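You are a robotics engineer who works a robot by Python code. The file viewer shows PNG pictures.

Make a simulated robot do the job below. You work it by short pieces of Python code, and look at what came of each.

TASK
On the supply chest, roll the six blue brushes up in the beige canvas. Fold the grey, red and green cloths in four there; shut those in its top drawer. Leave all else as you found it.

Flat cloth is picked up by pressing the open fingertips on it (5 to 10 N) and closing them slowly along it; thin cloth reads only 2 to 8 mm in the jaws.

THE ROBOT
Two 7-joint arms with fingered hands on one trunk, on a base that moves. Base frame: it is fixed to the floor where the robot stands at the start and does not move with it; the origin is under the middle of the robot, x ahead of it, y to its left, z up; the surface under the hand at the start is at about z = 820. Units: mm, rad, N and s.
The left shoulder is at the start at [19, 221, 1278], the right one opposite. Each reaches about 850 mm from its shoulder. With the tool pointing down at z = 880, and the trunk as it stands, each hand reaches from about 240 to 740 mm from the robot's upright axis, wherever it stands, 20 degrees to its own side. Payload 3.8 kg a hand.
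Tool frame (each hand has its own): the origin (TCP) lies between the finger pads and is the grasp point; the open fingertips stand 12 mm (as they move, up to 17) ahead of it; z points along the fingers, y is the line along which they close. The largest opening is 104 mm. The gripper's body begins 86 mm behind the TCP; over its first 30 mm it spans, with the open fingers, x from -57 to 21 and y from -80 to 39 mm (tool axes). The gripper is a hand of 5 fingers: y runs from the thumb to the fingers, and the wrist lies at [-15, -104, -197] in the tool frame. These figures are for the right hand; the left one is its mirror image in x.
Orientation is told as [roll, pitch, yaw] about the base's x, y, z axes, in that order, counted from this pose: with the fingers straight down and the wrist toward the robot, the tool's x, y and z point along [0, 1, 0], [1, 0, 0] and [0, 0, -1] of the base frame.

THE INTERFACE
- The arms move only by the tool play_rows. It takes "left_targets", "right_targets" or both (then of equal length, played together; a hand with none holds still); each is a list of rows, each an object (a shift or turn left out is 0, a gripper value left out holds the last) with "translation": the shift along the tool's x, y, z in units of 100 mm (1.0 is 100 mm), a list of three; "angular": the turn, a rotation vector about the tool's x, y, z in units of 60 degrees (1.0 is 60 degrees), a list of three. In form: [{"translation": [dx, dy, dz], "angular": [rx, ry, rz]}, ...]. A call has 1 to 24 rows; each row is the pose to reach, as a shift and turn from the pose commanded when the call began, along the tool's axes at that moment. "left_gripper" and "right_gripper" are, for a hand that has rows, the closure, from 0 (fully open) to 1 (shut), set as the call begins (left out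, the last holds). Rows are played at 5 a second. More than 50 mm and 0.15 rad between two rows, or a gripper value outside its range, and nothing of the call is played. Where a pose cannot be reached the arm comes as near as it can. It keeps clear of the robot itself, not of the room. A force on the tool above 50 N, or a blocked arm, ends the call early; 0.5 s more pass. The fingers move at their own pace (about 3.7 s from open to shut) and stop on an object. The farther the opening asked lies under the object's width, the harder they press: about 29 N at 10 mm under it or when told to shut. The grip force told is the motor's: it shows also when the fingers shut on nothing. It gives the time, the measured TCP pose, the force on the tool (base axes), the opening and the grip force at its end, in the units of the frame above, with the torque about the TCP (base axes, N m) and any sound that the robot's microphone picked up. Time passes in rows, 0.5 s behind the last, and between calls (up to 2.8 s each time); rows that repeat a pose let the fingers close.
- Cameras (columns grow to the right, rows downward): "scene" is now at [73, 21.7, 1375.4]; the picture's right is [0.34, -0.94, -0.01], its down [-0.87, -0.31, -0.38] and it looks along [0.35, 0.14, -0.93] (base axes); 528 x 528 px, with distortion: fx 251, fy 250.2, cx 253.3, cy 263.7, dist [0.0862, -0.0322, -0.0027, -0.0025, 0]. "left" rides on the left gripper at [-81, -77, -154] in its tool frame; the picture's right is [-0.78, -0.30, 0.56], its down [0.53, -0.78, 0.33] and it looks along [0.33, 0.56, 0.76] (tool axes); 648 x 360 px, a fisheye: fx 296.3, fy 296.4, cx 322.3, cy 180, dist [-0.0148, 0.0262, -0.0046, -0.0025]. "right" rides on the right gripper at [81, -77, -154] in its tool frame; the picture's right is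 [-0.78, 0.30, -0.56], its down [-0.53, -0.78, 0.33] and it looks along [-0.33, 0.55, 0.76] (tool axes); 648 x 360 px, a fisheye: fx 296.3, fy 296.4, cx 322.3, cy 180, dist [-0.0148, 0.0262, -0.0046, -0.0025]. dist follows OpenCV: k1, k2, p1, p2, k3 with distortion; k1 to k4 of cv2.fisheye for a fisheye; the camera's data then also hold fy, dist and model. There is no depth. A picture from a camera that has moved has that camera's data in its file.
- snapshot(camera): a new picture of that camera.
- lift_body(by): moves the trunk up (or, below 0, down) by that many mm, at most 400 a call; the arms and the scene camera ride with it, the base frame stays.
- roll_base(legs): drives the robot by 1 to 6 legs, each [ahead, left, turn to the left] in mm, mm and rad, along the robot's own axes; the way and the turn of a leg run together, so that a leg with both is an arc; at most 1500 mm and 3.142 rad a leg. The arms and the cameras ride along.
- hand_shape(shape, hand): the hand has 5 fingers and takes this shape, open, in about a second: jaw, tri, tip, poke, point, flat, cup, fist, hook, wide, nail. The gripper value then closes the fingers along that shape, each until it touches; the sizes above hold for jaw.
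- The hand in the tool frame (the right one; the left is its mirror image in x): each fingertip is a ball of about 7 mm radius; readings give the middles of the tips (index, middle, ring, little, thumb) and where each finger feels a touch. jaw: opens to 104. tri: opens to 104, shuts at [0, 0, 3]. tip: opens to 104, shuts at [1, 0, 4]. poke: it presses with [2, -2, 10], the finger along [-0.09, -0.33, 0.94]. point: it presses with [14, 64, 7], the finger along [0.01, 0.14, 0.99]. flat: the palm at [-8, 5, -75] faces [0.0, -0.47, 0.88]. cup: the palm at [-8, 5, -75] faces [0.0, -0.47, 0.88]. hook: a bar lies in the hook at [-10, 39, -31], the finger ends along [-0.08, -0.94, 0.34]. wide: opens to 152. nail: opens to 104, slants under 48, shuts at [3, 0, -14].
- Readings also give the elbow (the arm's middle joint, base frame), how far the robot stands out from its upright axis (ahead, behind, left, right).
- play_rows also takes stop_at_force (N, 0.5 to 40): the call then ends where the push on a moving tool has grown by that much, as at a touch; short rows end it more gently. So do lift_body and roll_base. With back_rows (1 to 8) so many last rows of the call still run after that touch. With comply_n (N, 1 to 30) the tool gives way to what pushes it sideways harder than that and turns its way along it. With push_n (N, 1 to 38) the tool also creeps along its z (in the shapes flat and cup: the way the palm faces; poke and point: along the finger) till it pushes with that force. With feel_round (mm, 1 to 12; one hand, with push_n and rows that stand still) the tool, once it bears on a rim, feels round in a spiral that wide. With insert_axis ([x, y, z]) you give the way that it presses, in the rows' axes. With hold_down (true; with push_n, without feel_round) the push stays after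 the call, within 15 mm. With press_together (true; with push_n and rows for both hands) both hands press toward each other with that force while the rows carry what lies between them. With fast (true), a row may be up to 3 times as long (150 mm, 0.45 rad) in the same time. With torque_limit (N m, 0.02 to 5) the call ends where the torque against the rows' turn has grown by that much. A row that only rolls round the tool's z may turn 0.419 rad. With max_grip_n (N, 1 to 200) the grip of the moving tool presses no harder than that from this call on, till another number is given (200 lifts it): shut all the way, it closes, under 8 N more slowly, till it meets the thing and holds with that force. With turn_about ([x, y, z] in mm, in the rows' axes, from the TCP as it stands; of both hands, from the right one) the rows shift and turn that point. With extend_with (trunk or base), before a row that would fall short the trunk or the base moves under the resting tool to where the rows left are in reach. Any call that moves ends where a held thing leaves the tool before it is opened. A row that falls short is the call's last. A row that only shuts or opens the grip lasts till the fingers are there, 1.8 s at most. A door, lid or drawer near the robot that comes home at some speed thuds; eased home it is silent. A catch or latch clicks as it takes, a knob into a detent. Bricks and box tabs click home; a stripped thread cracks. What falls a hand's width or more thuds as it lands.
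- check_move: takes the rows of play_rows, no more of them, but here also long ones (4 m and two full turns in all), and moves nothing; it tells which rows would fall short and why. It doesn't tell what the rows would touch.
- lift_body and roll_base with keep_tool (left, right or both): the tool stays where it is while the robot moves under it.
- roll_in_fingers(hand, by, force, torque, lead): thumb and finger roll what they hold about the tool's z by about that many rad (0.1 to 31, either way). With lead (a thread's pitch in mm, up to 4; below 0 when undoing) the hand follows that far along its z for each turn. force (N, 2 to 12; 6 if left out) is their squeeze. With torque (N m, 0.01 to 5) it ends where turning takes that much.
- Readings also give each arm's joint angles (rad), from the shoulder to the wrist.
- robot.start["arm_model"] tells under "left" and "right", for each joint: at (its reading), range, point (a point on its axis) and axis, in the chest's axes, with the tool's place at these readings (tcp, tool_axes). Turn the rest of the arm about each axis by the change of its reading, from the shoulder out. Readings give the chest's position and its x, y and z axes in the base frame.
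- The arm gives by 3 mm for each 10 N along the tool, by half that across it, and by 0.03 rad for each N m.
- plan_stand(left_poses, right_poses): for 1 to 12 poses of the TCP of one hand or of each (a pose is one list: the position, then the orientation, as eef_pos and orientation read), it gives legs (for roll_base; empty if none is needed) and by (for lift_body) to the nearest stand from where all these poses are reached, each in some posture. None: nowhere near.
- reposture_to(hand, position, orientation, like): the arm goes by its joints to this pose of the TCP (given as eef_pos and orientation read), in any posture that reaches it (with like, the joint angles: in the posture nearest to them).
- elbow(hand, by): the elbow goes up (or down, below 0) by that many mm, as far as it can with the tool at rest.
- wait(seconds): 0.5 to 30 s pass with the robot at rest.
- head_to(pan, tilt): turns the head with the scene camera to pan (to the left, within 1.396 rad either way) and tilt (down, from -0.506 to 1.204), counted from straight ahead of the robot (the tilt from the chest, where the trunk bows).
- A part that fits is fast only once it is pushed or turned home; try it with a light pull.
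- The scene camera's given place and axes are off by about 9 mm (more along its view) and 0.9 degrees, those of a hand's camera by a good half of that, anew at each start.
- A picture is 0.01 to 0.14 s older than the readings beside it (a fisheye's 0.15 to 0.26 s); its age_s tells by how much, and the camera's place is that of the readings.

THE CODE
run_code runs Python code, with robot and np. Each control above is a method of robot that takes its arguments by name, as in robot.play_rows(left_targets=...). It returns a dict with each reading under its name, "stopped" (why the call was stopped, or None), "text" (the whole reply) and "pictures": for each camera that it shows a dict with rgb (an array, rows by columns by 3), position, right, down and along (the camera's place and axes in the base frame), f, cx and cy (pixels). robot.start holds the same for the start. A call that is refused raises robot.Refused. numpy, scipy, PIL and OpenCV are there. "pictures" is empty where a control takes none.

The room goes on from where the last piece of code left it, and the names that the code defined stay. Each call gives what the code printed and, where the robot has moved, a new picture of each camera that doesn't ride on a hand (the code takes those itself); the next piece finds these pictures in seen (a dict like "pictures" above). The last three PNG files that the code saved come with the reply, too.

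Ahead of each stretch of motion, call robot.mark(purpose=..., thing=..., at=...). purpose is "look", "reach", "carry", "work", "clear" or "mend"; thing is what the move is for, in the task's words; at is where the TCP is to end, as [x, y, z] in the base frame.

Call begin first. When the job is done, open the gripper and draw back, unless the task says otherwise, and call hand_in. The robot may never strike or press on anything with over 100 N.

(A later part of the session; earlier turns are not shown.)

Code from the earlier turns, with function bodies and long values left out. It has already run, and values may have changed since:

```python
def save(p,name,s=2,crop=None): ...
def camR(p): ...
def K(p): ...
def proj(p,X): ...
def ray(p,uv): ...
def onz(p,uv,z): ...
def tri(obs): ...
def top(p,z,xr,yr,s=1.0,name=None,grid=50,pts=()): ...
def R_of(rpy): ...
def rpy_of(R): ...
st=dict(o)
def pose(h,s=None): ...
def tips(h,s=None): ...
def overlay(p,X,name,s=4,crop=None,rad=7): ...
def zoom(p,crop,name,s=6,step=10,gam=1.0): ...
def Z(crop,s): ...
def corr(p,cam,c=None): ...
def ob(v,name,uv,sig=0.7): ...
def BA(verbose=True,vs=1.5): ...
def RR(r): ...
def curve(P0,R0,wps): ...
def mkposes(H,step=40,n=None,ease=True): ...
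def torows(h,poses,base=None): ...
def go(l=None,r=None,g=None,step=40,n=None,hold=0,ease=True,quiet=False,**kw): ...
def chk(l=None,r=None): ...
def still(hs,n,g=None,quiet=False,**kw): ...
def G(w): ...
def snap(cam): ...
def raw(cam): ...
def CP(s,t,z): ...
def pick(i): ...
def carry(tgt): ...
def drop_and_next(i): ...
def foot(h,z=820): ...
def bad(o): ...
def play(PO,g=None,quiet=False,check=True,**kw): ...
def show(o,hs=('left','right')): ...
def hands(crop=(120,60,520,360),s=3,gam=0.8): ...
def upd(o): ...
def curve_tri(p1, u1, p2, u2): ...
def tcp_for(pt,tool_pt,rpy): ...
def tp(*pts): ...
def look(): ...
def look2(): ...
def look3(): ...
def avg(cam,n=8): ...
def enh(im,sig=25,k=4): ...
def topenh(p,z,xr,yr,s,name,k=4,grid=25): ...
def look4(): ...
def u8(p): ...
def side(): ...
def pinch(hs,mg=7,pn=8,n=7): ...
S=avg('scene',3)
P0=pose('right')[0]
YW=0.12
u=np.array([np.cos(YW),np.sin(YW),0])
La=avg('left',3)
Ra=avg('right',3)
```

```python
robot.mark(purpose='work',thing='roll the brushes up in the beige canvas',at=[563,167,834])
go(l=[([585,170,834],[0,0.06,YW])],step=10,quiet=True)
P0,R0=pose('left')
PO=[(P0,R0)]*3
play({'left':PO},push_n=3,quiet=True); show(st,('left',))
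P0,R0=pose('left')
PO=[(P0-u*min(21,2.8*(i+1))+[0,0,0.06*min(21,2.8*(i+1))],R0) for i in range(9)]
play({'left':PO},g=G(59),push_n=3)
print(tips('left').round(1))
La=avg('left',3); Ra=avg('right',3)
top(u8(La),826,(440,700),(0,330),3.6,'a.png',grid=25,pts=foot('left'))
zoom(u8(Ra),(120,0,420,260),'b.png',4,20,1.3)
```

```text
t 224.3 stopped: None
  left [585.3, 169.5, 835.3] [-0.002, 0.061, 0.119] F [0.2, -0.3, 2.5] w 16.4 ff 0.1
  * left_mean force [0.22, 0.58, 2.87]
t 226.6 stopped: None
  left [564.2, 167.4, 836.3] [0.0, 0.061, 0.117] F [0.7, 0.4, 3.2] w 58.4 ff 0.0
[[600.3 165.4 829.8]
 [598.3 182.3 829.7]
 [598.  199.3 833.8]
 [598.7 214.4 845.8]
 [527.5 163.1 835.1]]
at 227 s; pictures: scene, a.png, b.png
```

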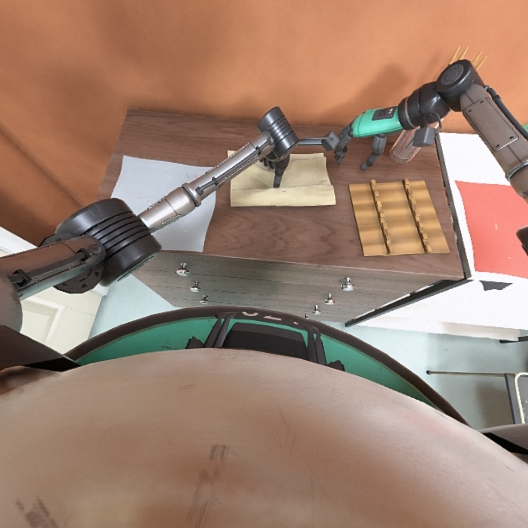

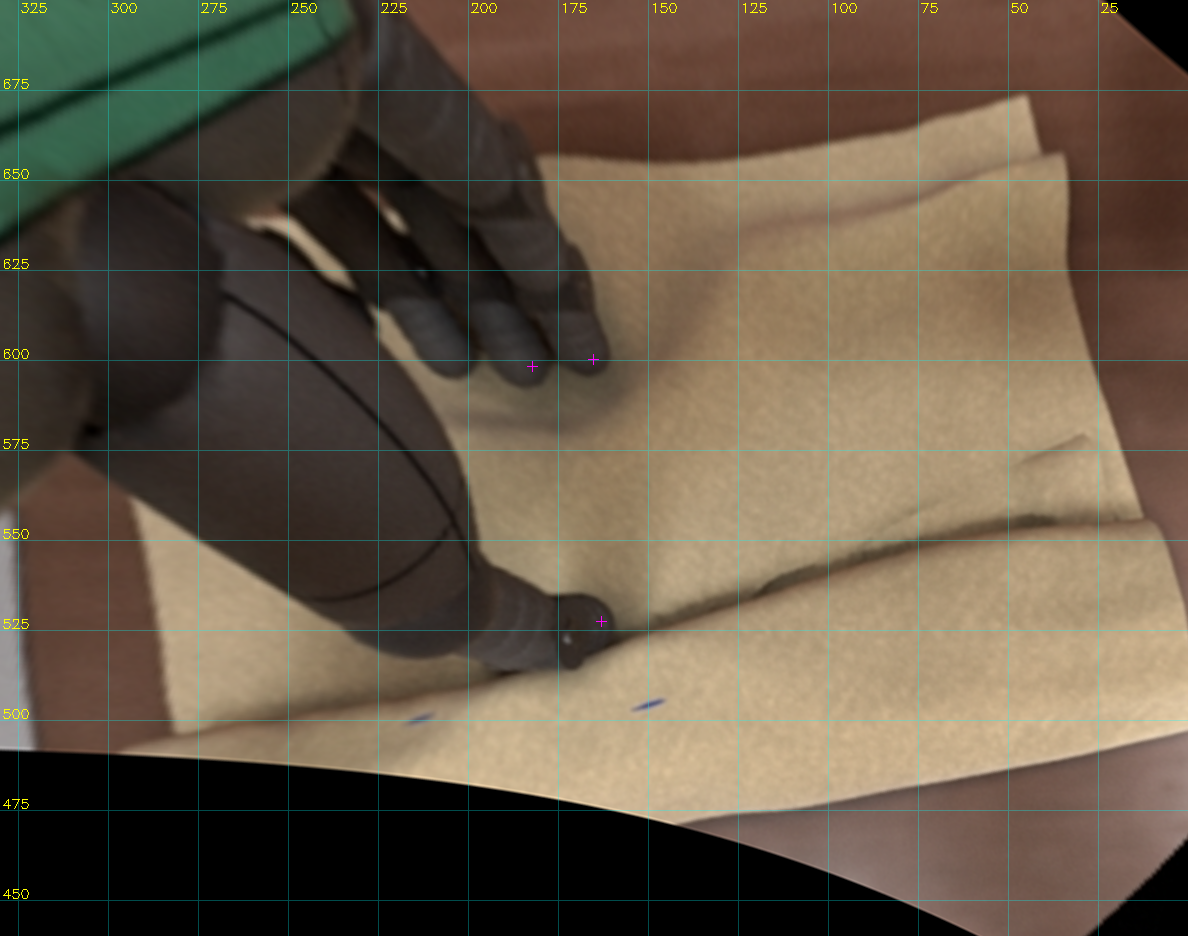

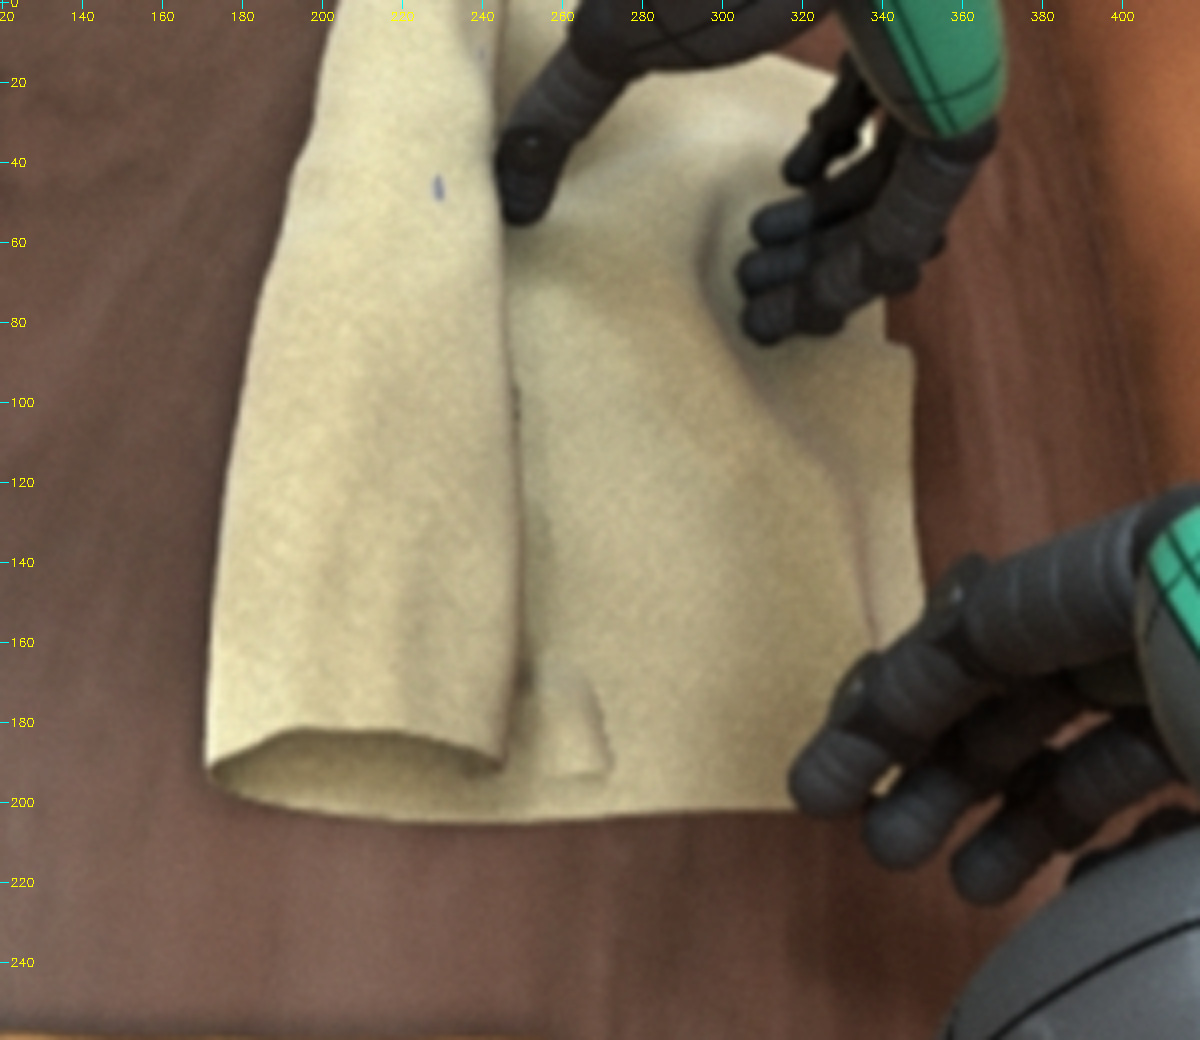

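```python
S=avg('scene',6); Ra=avg('right',8)
top(u8(S),828,(400,700),(-30,340),3.4,'a.png',grid=25)
_=topenh(Ra,824,(420,680),(-10,320),3.8,'b.png')
zoom(u8(Ra),(160,130,300,220),'c.png',8,10,1.3)
```

```text
at 227 s; pictures: a.png, b.png, c.png
```

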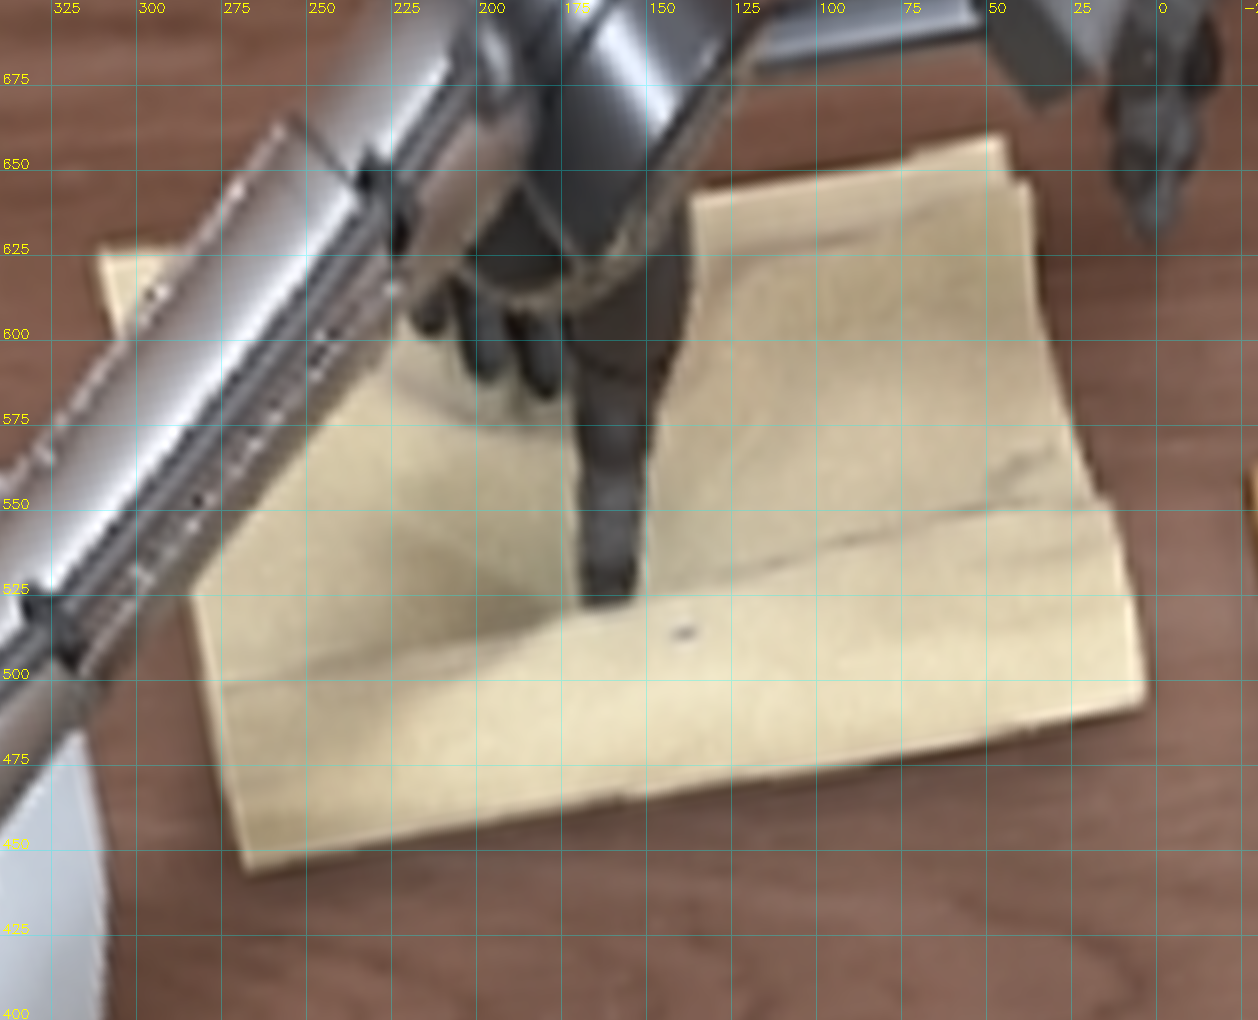

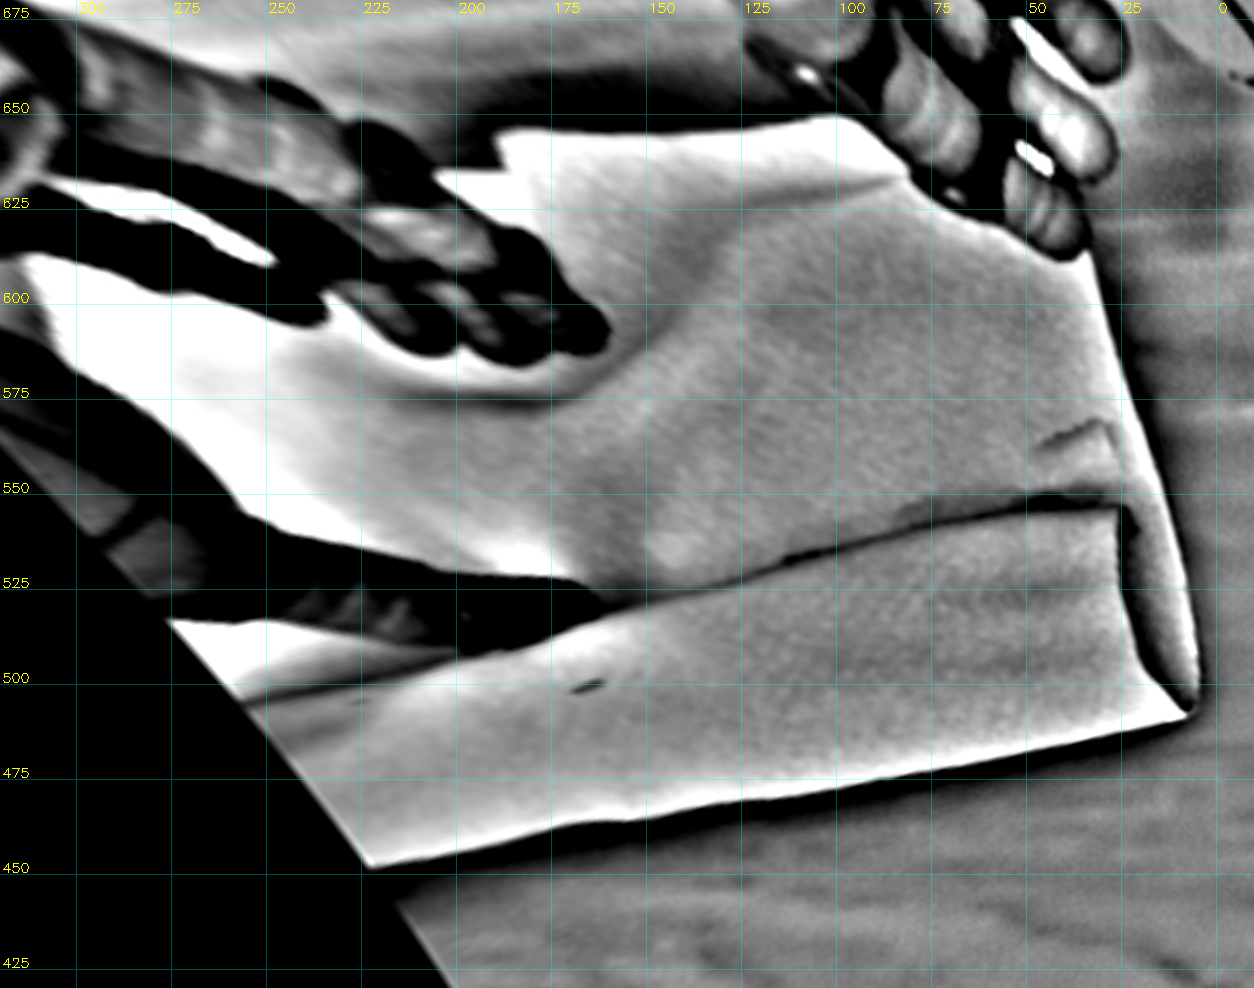

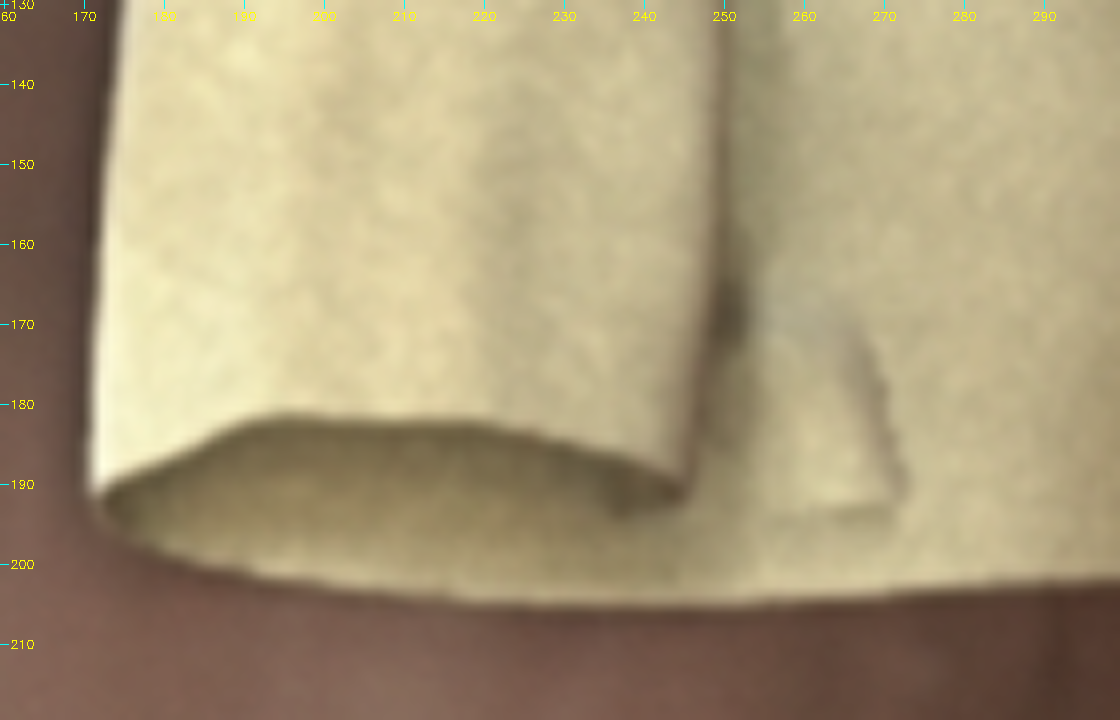

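```python
YW=0.188; u=np.array([np.cos(YW),np.sin(YW),0]); v=np.array([-u[1],u[0],0])
RL=np.array([447,270,0.]); RRr=np.array([492,5,0.])
TL=RL-17*v+9*u; TR=RRr+17*v+9*u
print(TL,TR)
robot.mark(purpose='reach',thing='rear fold of the beige canvas',at=[TL[0],TL[1],834])
P0=pose('left')[0]
o=go(l=[(P0+[4,0,42],[0,0.03,0.12]),([505,235,885],[0,0,0.17]),(TL+[0,0,866],[0,0,YW])],
     r=[([570,-14,884],[0,0,1.05]),([525,5,882],[0,0.01,0.5]),(TR+[0,0,866],[0,0.015,YW])],step=25,g={'right':G(22)})
La=avg('left',3); Ra=avg('right',3)
top(u8(La),828,(410,570),(170,330),6,'a.png',grid=10,pts=[TL])
top(u8(Ra),828,(450,610),(-40,120),6,'b.png',grid=10,pts=[TR])
top(snap('scene'),828,(400,700),(-30,340),3.0,'c.png',grid=25)
```

```text
[459.019 254.982   0.   ] [497.664  23.383   0.   ]
t 230.6 stopped: None
  left [458.2, 254.4, 864.6] [0.0, -0.004, 0.192] F [0.3, 0.1, -0.1] w 58.9 ff 0.2
  right [497.4, 22.4, 865.8] [0.0, 0.011, 0.194] F [0.2, -0.2, -0.2] w 23.2 ff 0.0
at 231 s; pictures: scene, a.png, b.png, c.png
```

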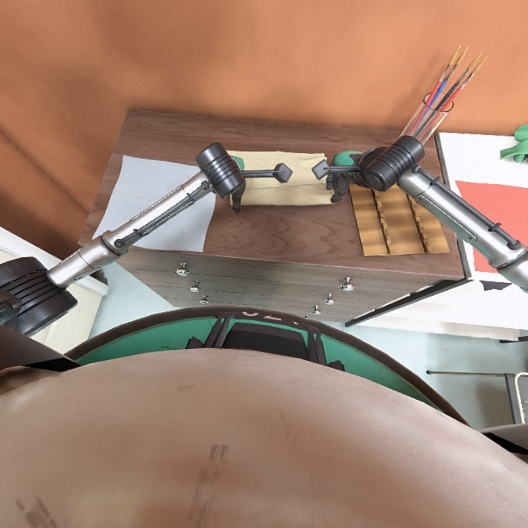

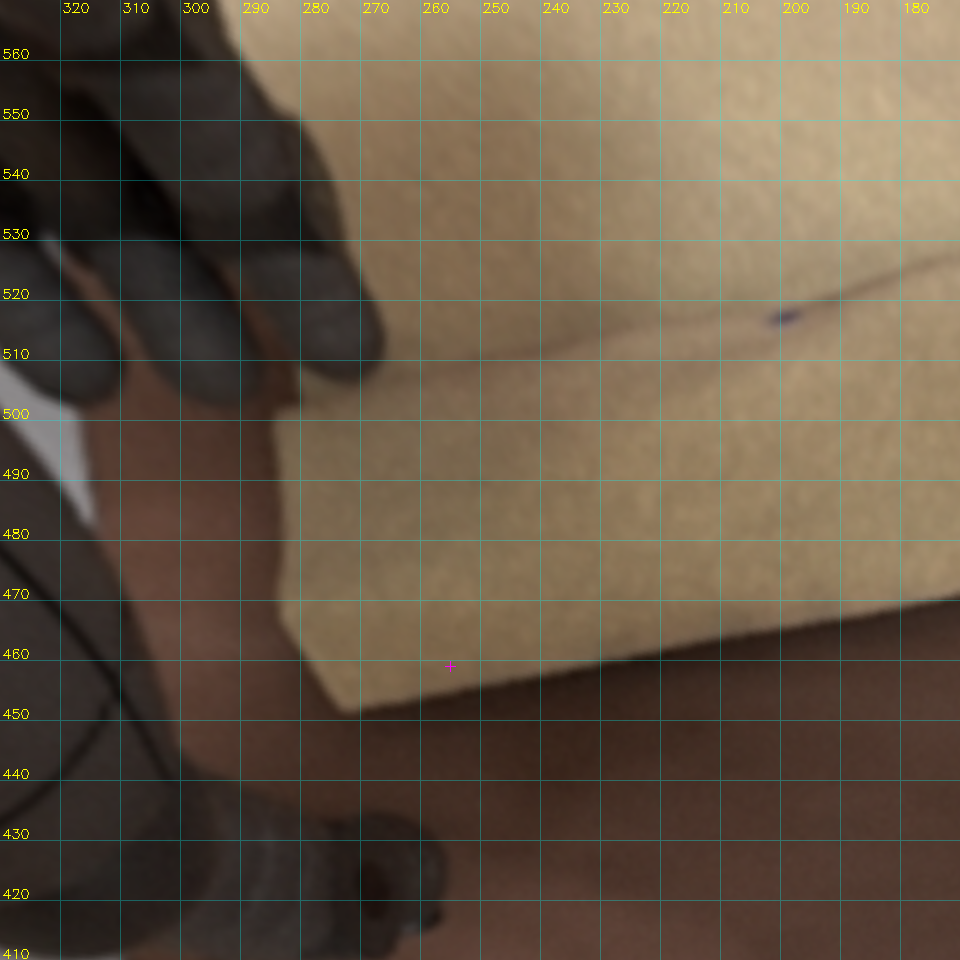

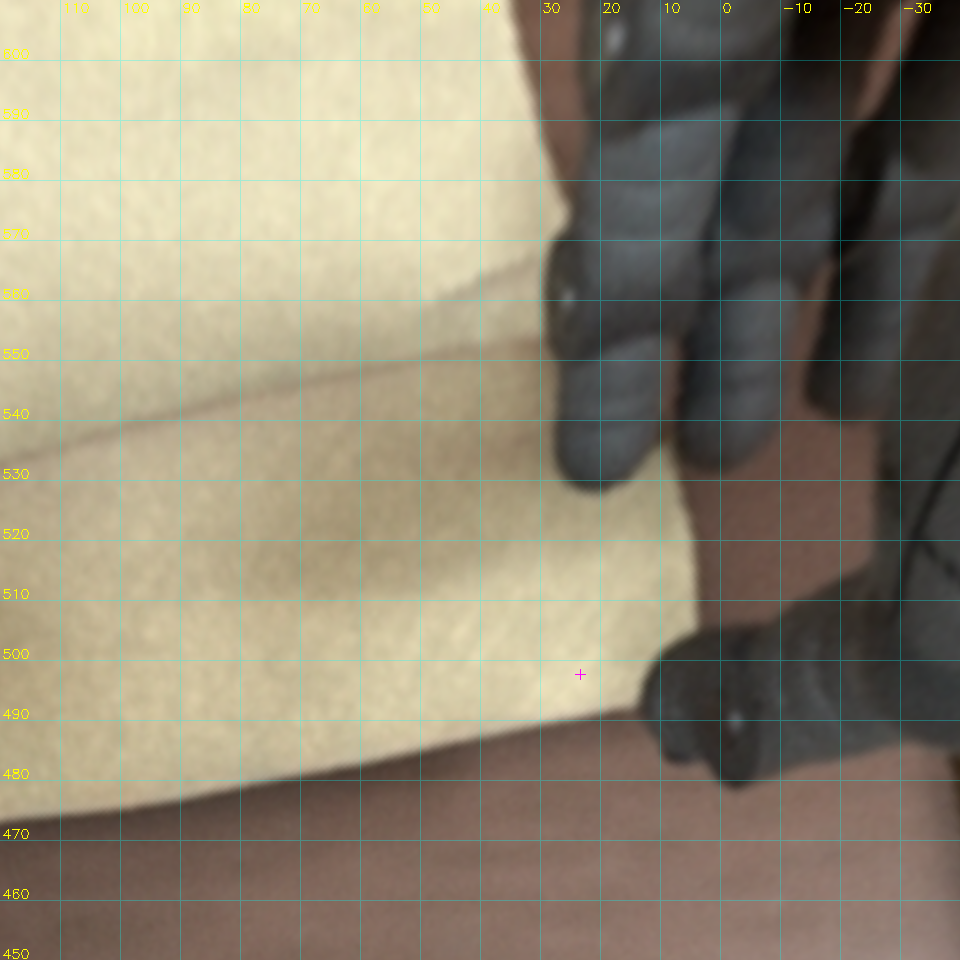

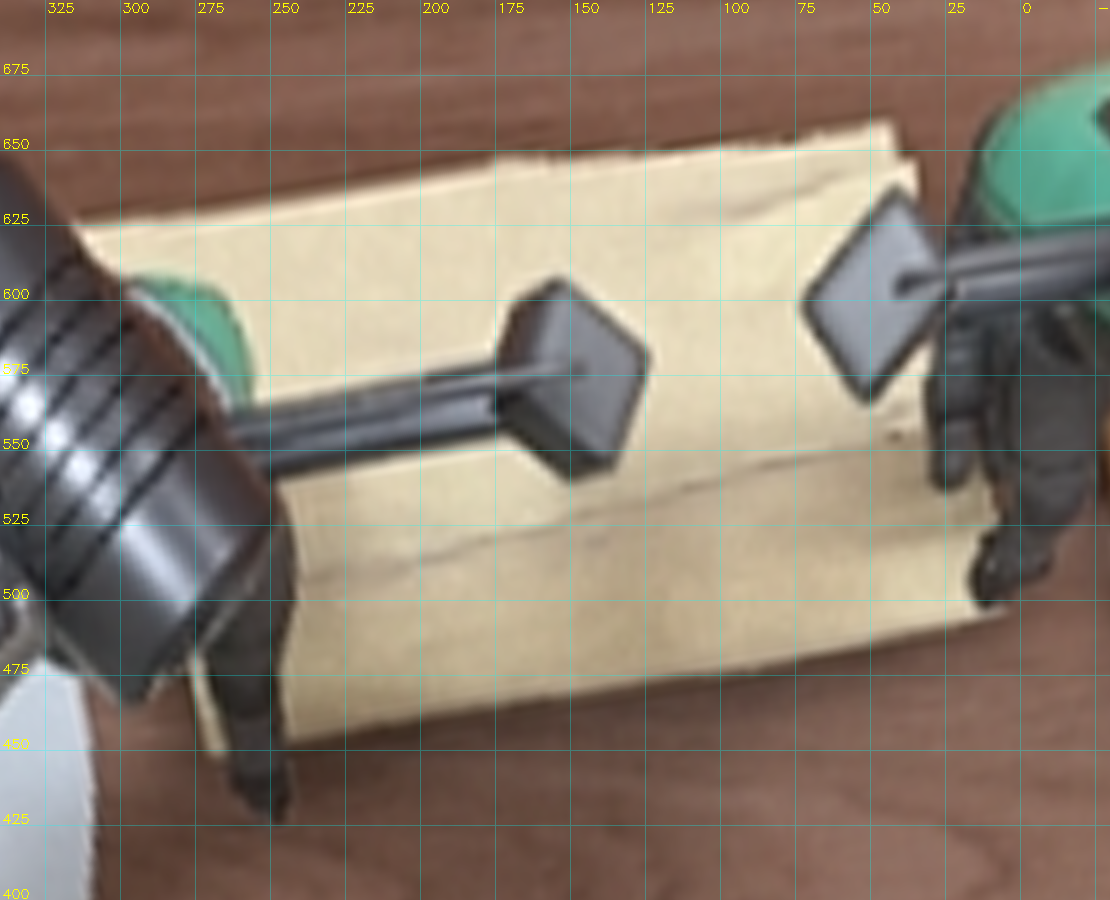

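```python
TL=np.array([461.4,256.3,0]); TR=np.array([497.9,23.3,0])
o=go(l=[(TL+[0,0,856],[0,0,YW])],r=[(TR+[0,0,856],[0,0.015,YW])],g=G(24),n=5,quiet=True)
o=go(l=[(TL+[0,0,835],[0,0,YW])],r=[(TR+[0,0,834],[0,0.015,YW])],step=8)
hands((120,60,520,360),3)
```

```text
t 233.7 stopped: None
  left [461.3, 256.2, 835.7] [0.0, 0.003, 0.185] F [0.2, 0.4, 1.3] w 23.1 ff 0.1
  right [497.9, 23.0, 833.5] [0.0, 0.017, 0.187] F [0.4, -0.3, -0.3] w 24.9 ff 0.0
at 234 s; pictures: scene, a.png, b.png
```

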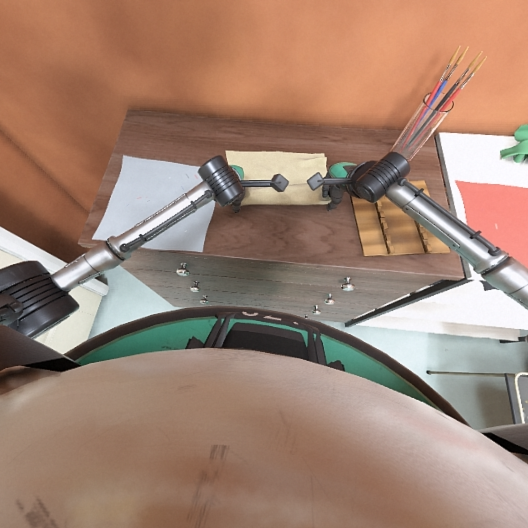

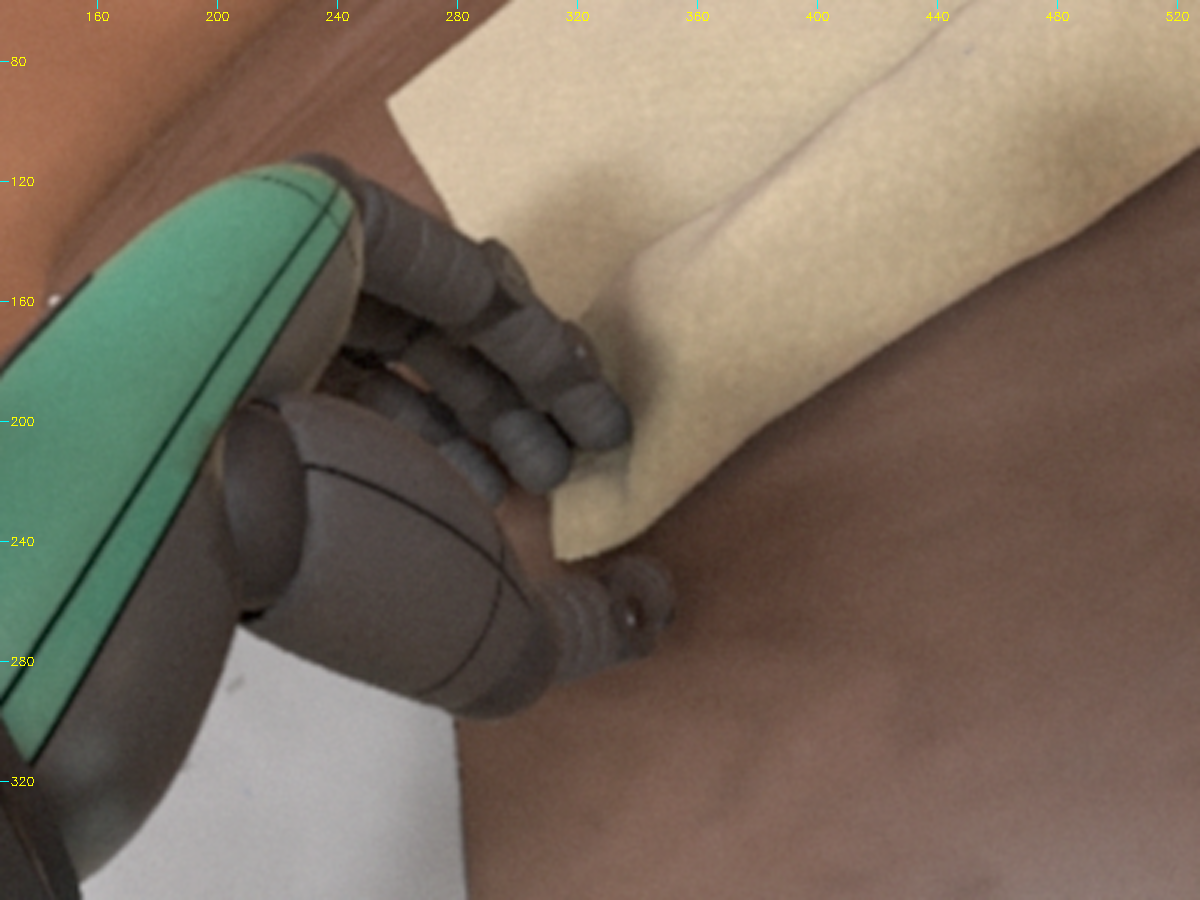

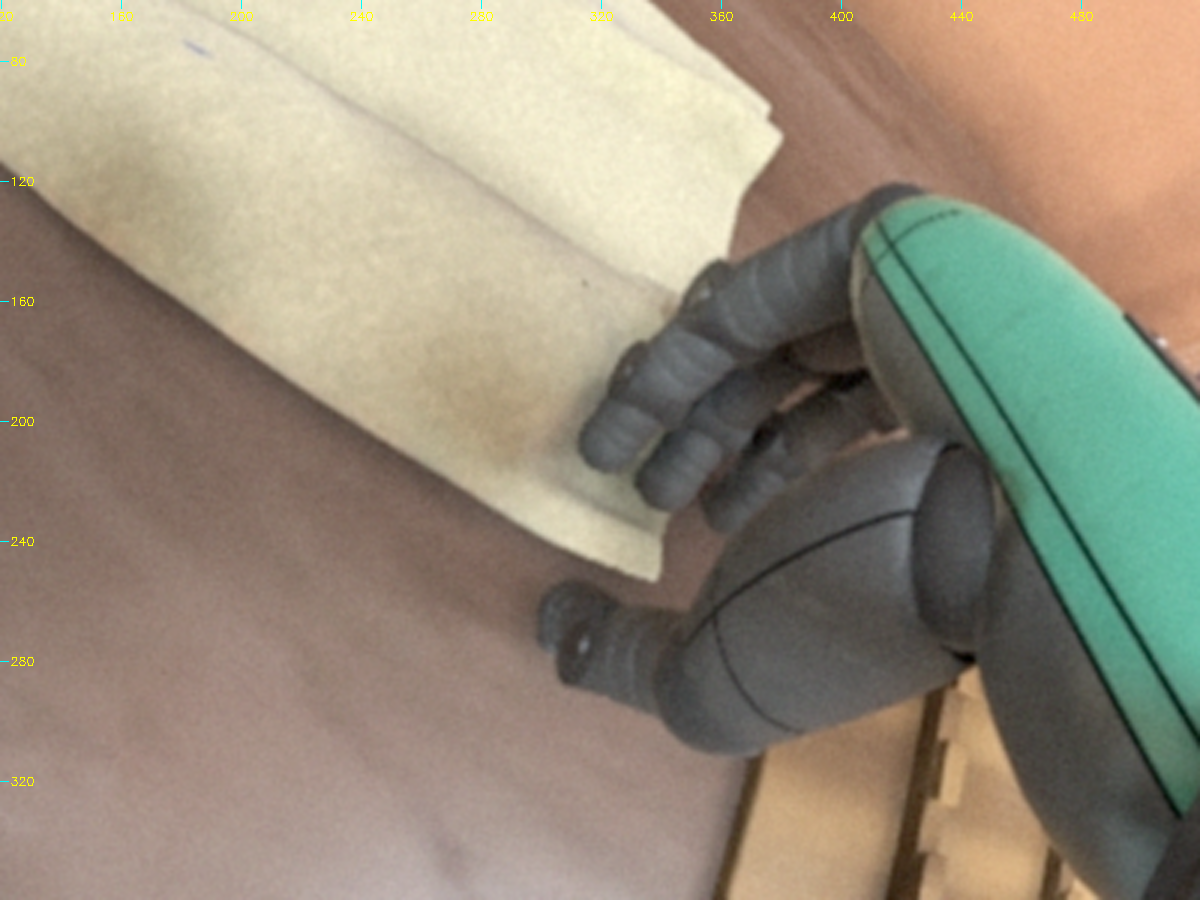

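```python
o=still(['left','right'],2,push_n=4,quiet=True)
o=still(['left','right'],6,g=1,push_n=4,max_grip_n=7)
hands((120,60,520,360),3)
```

```text
t 238.1 stopped: None
  left [461.8, 256.6, 834.9] [-0.002, -0.001, 0.187] F [0.5, 0.9, 4.0] w 0.0 ff 6.7
  right [497.2, 23.2, 831.2] [0.0, 0.016, 0.187] F [0.6, -0.6, 2.5] w 0.0 ff 7.6
  * left_mean force [0.44, 0.86, 3.63]
  * right_mean force [0.28, -0.67, 3.92]
at 238 s; pictures: scene, a.png, b.png
```

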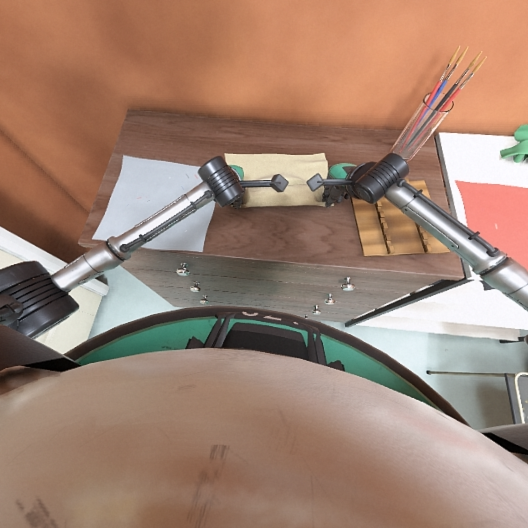

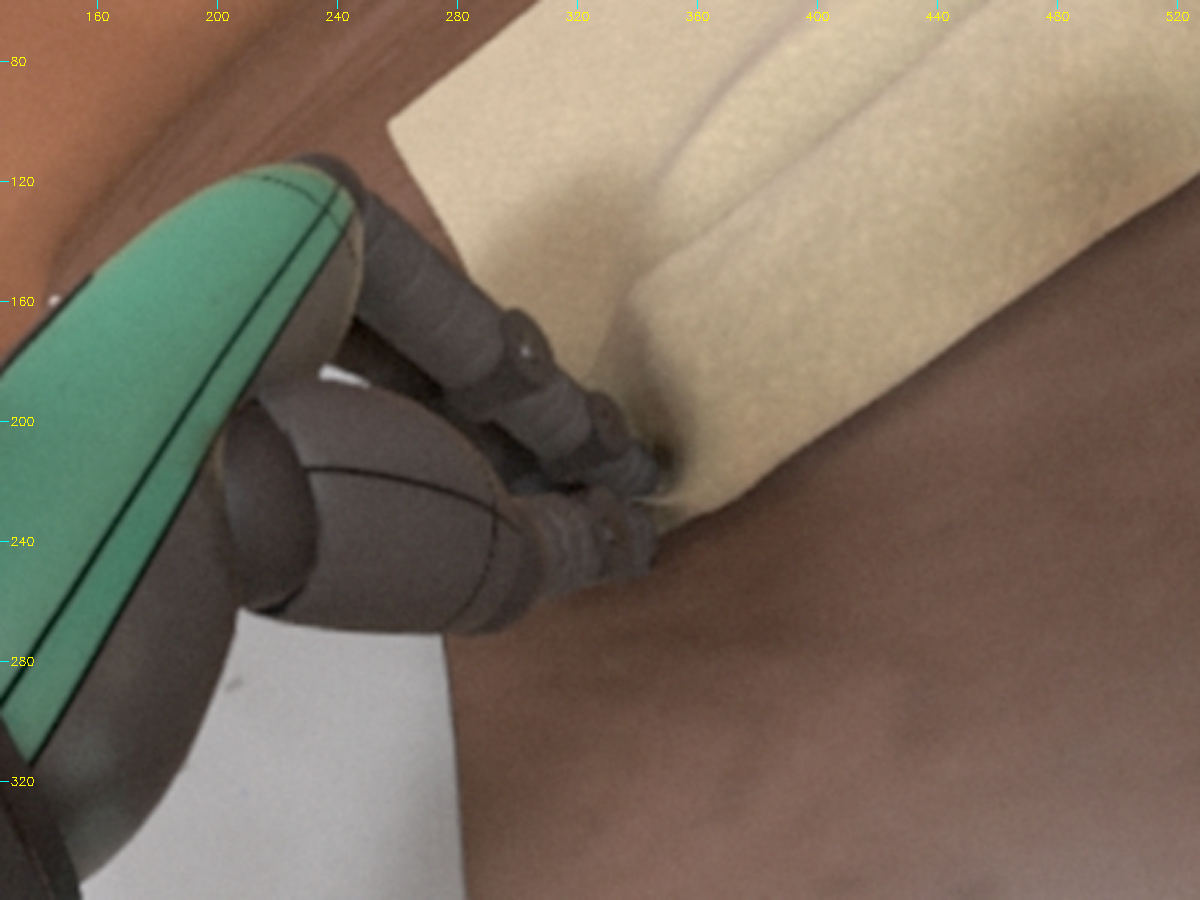

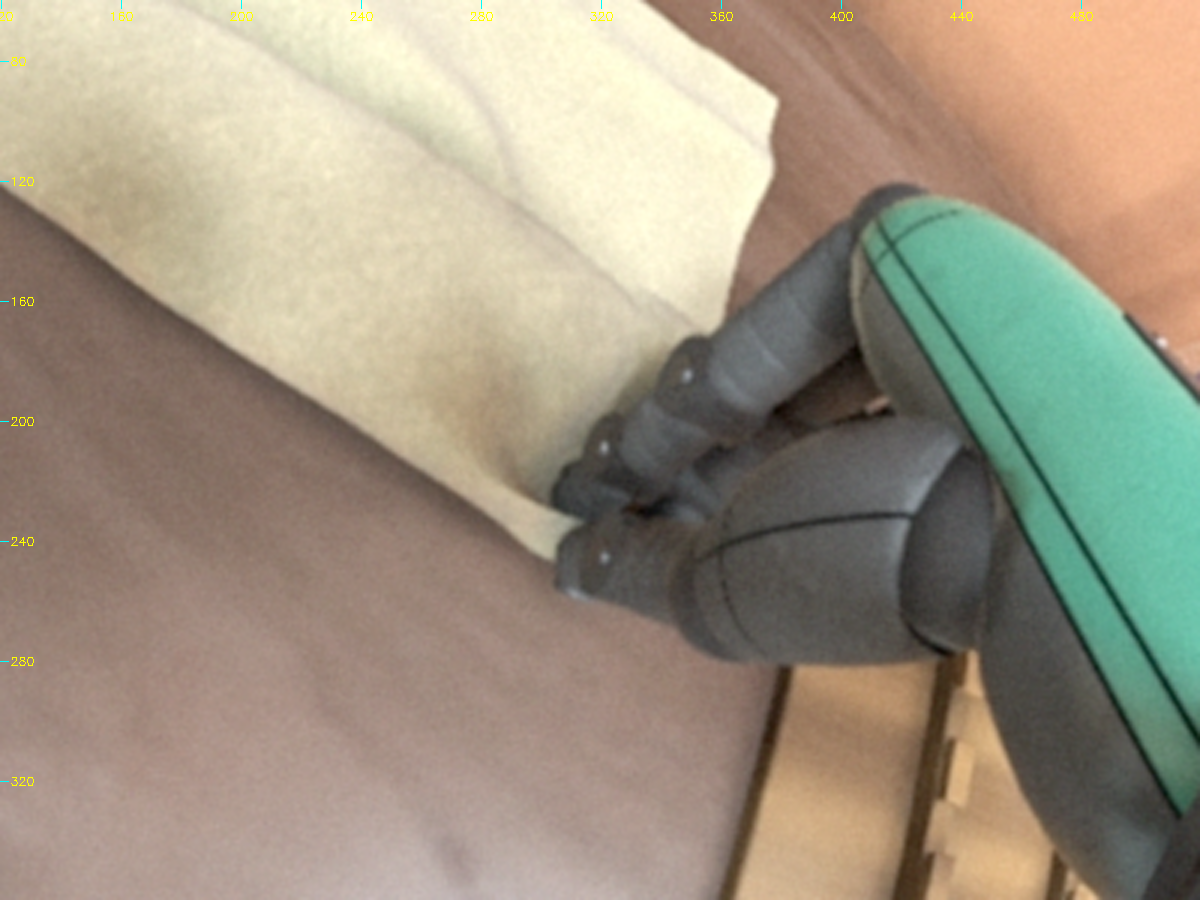

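```python
BL=np.array([461.8,256.6,834.5]); BR=np.array([497.2,23.2,831.5])
def arc(pts,out=1.5,**kw):
    l=[(BL+u*s+v*out+[0,0,h],[0,p,YW]) for s,h,p in pts]
    r=[(BR+u*s-v*out+[0,0,h],[0,p,YW]) for s,h,p in pts]
    return go(l=l,r=r,**kw)
robot.mark(purpose='work',thing='roll the brushes up in the beige canvas',at=(BL+u*98+[0,0,8]).tolist())
o=arc([(2,16,0.02),(9,29,0.06),(22,37,0.12)],step=7)
hands((0,0,520,360),2.4) if False else hands((60,0,520,360),2)
top(snap('scene'),835,(400,700),(-30,340),3.0,'c.png',grid=25)
```

```text
t 240.8 stopped: None
  left [482.8, 261.4, 869.4] [0.002, 0.117, 0.187] F [-0.3, -0.1, -0.8] w 0.0 ff 6.7
  right [519.4, 25.6, 867.0] [-0.002, 0.113, 0.187] F [0.3, -0.2, -0.1] w 0.0 ff 7.1
at 241 s; pictures: scene, a.png, b.png, c.png
```

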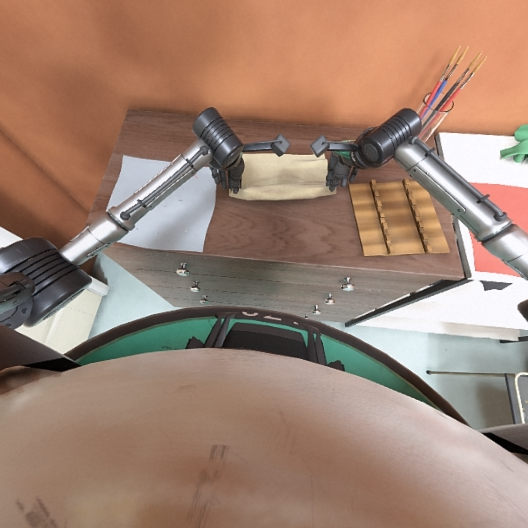

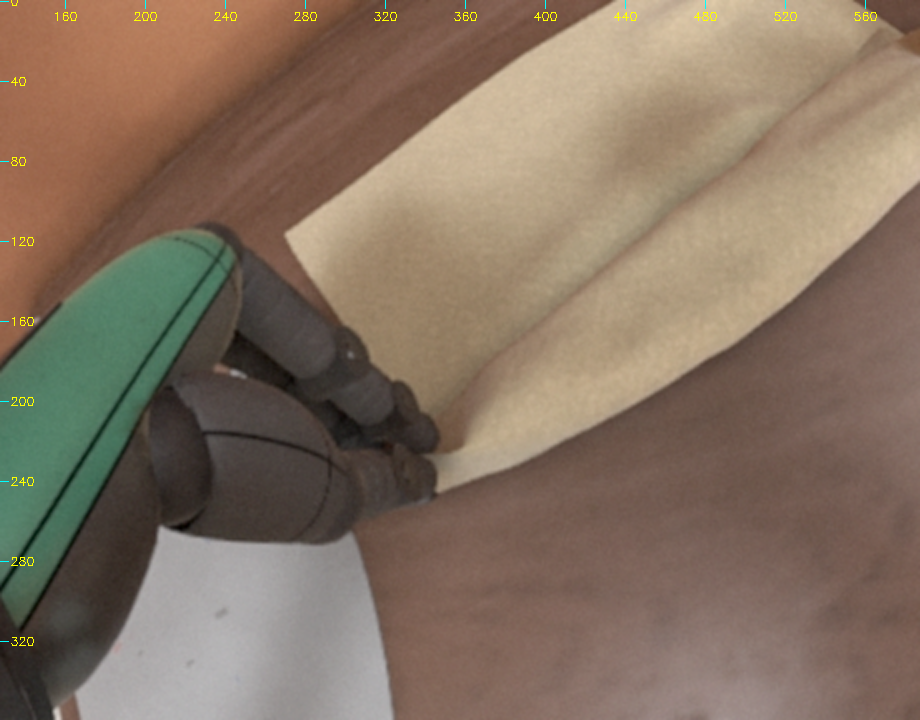

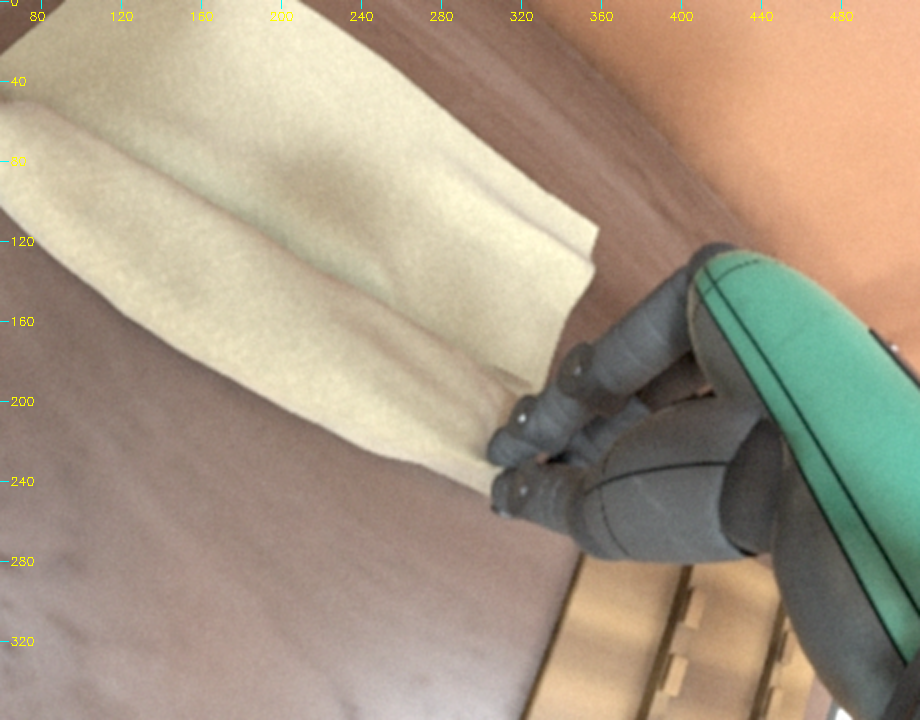

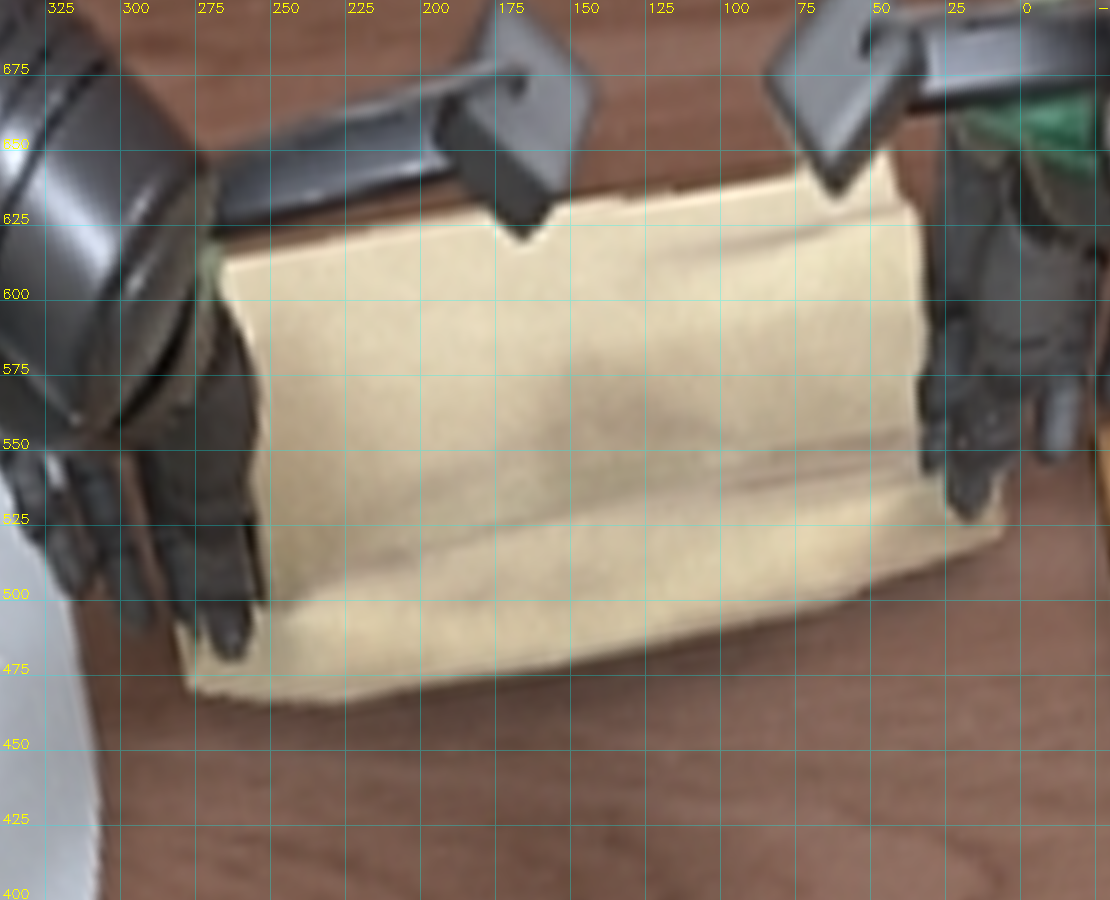

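```python
o=arc([(42,36,0.2),(62,29,0.32)],step=6,ease=False)
hands((60,0,520,360),2)
top(snap('scene'),835,(400,700),(-30,340),3.0,'c.png',grid=25)
```

```text
t 243.4 stopped: None
  left [522.5, 270.2, 863.4] [-0.002, 0.321, 0.187] F [-0.3, 0.0, -0.3] w 0.0 ff 6.7
  right [558.8, 33.4, 859.5] [0.003, 0.325, 0.192] F [0.5, 0.1, 0.4] w 0.0 ff 6.8
at 244 s; pictures: scene, a.png, b.png, c.png
```

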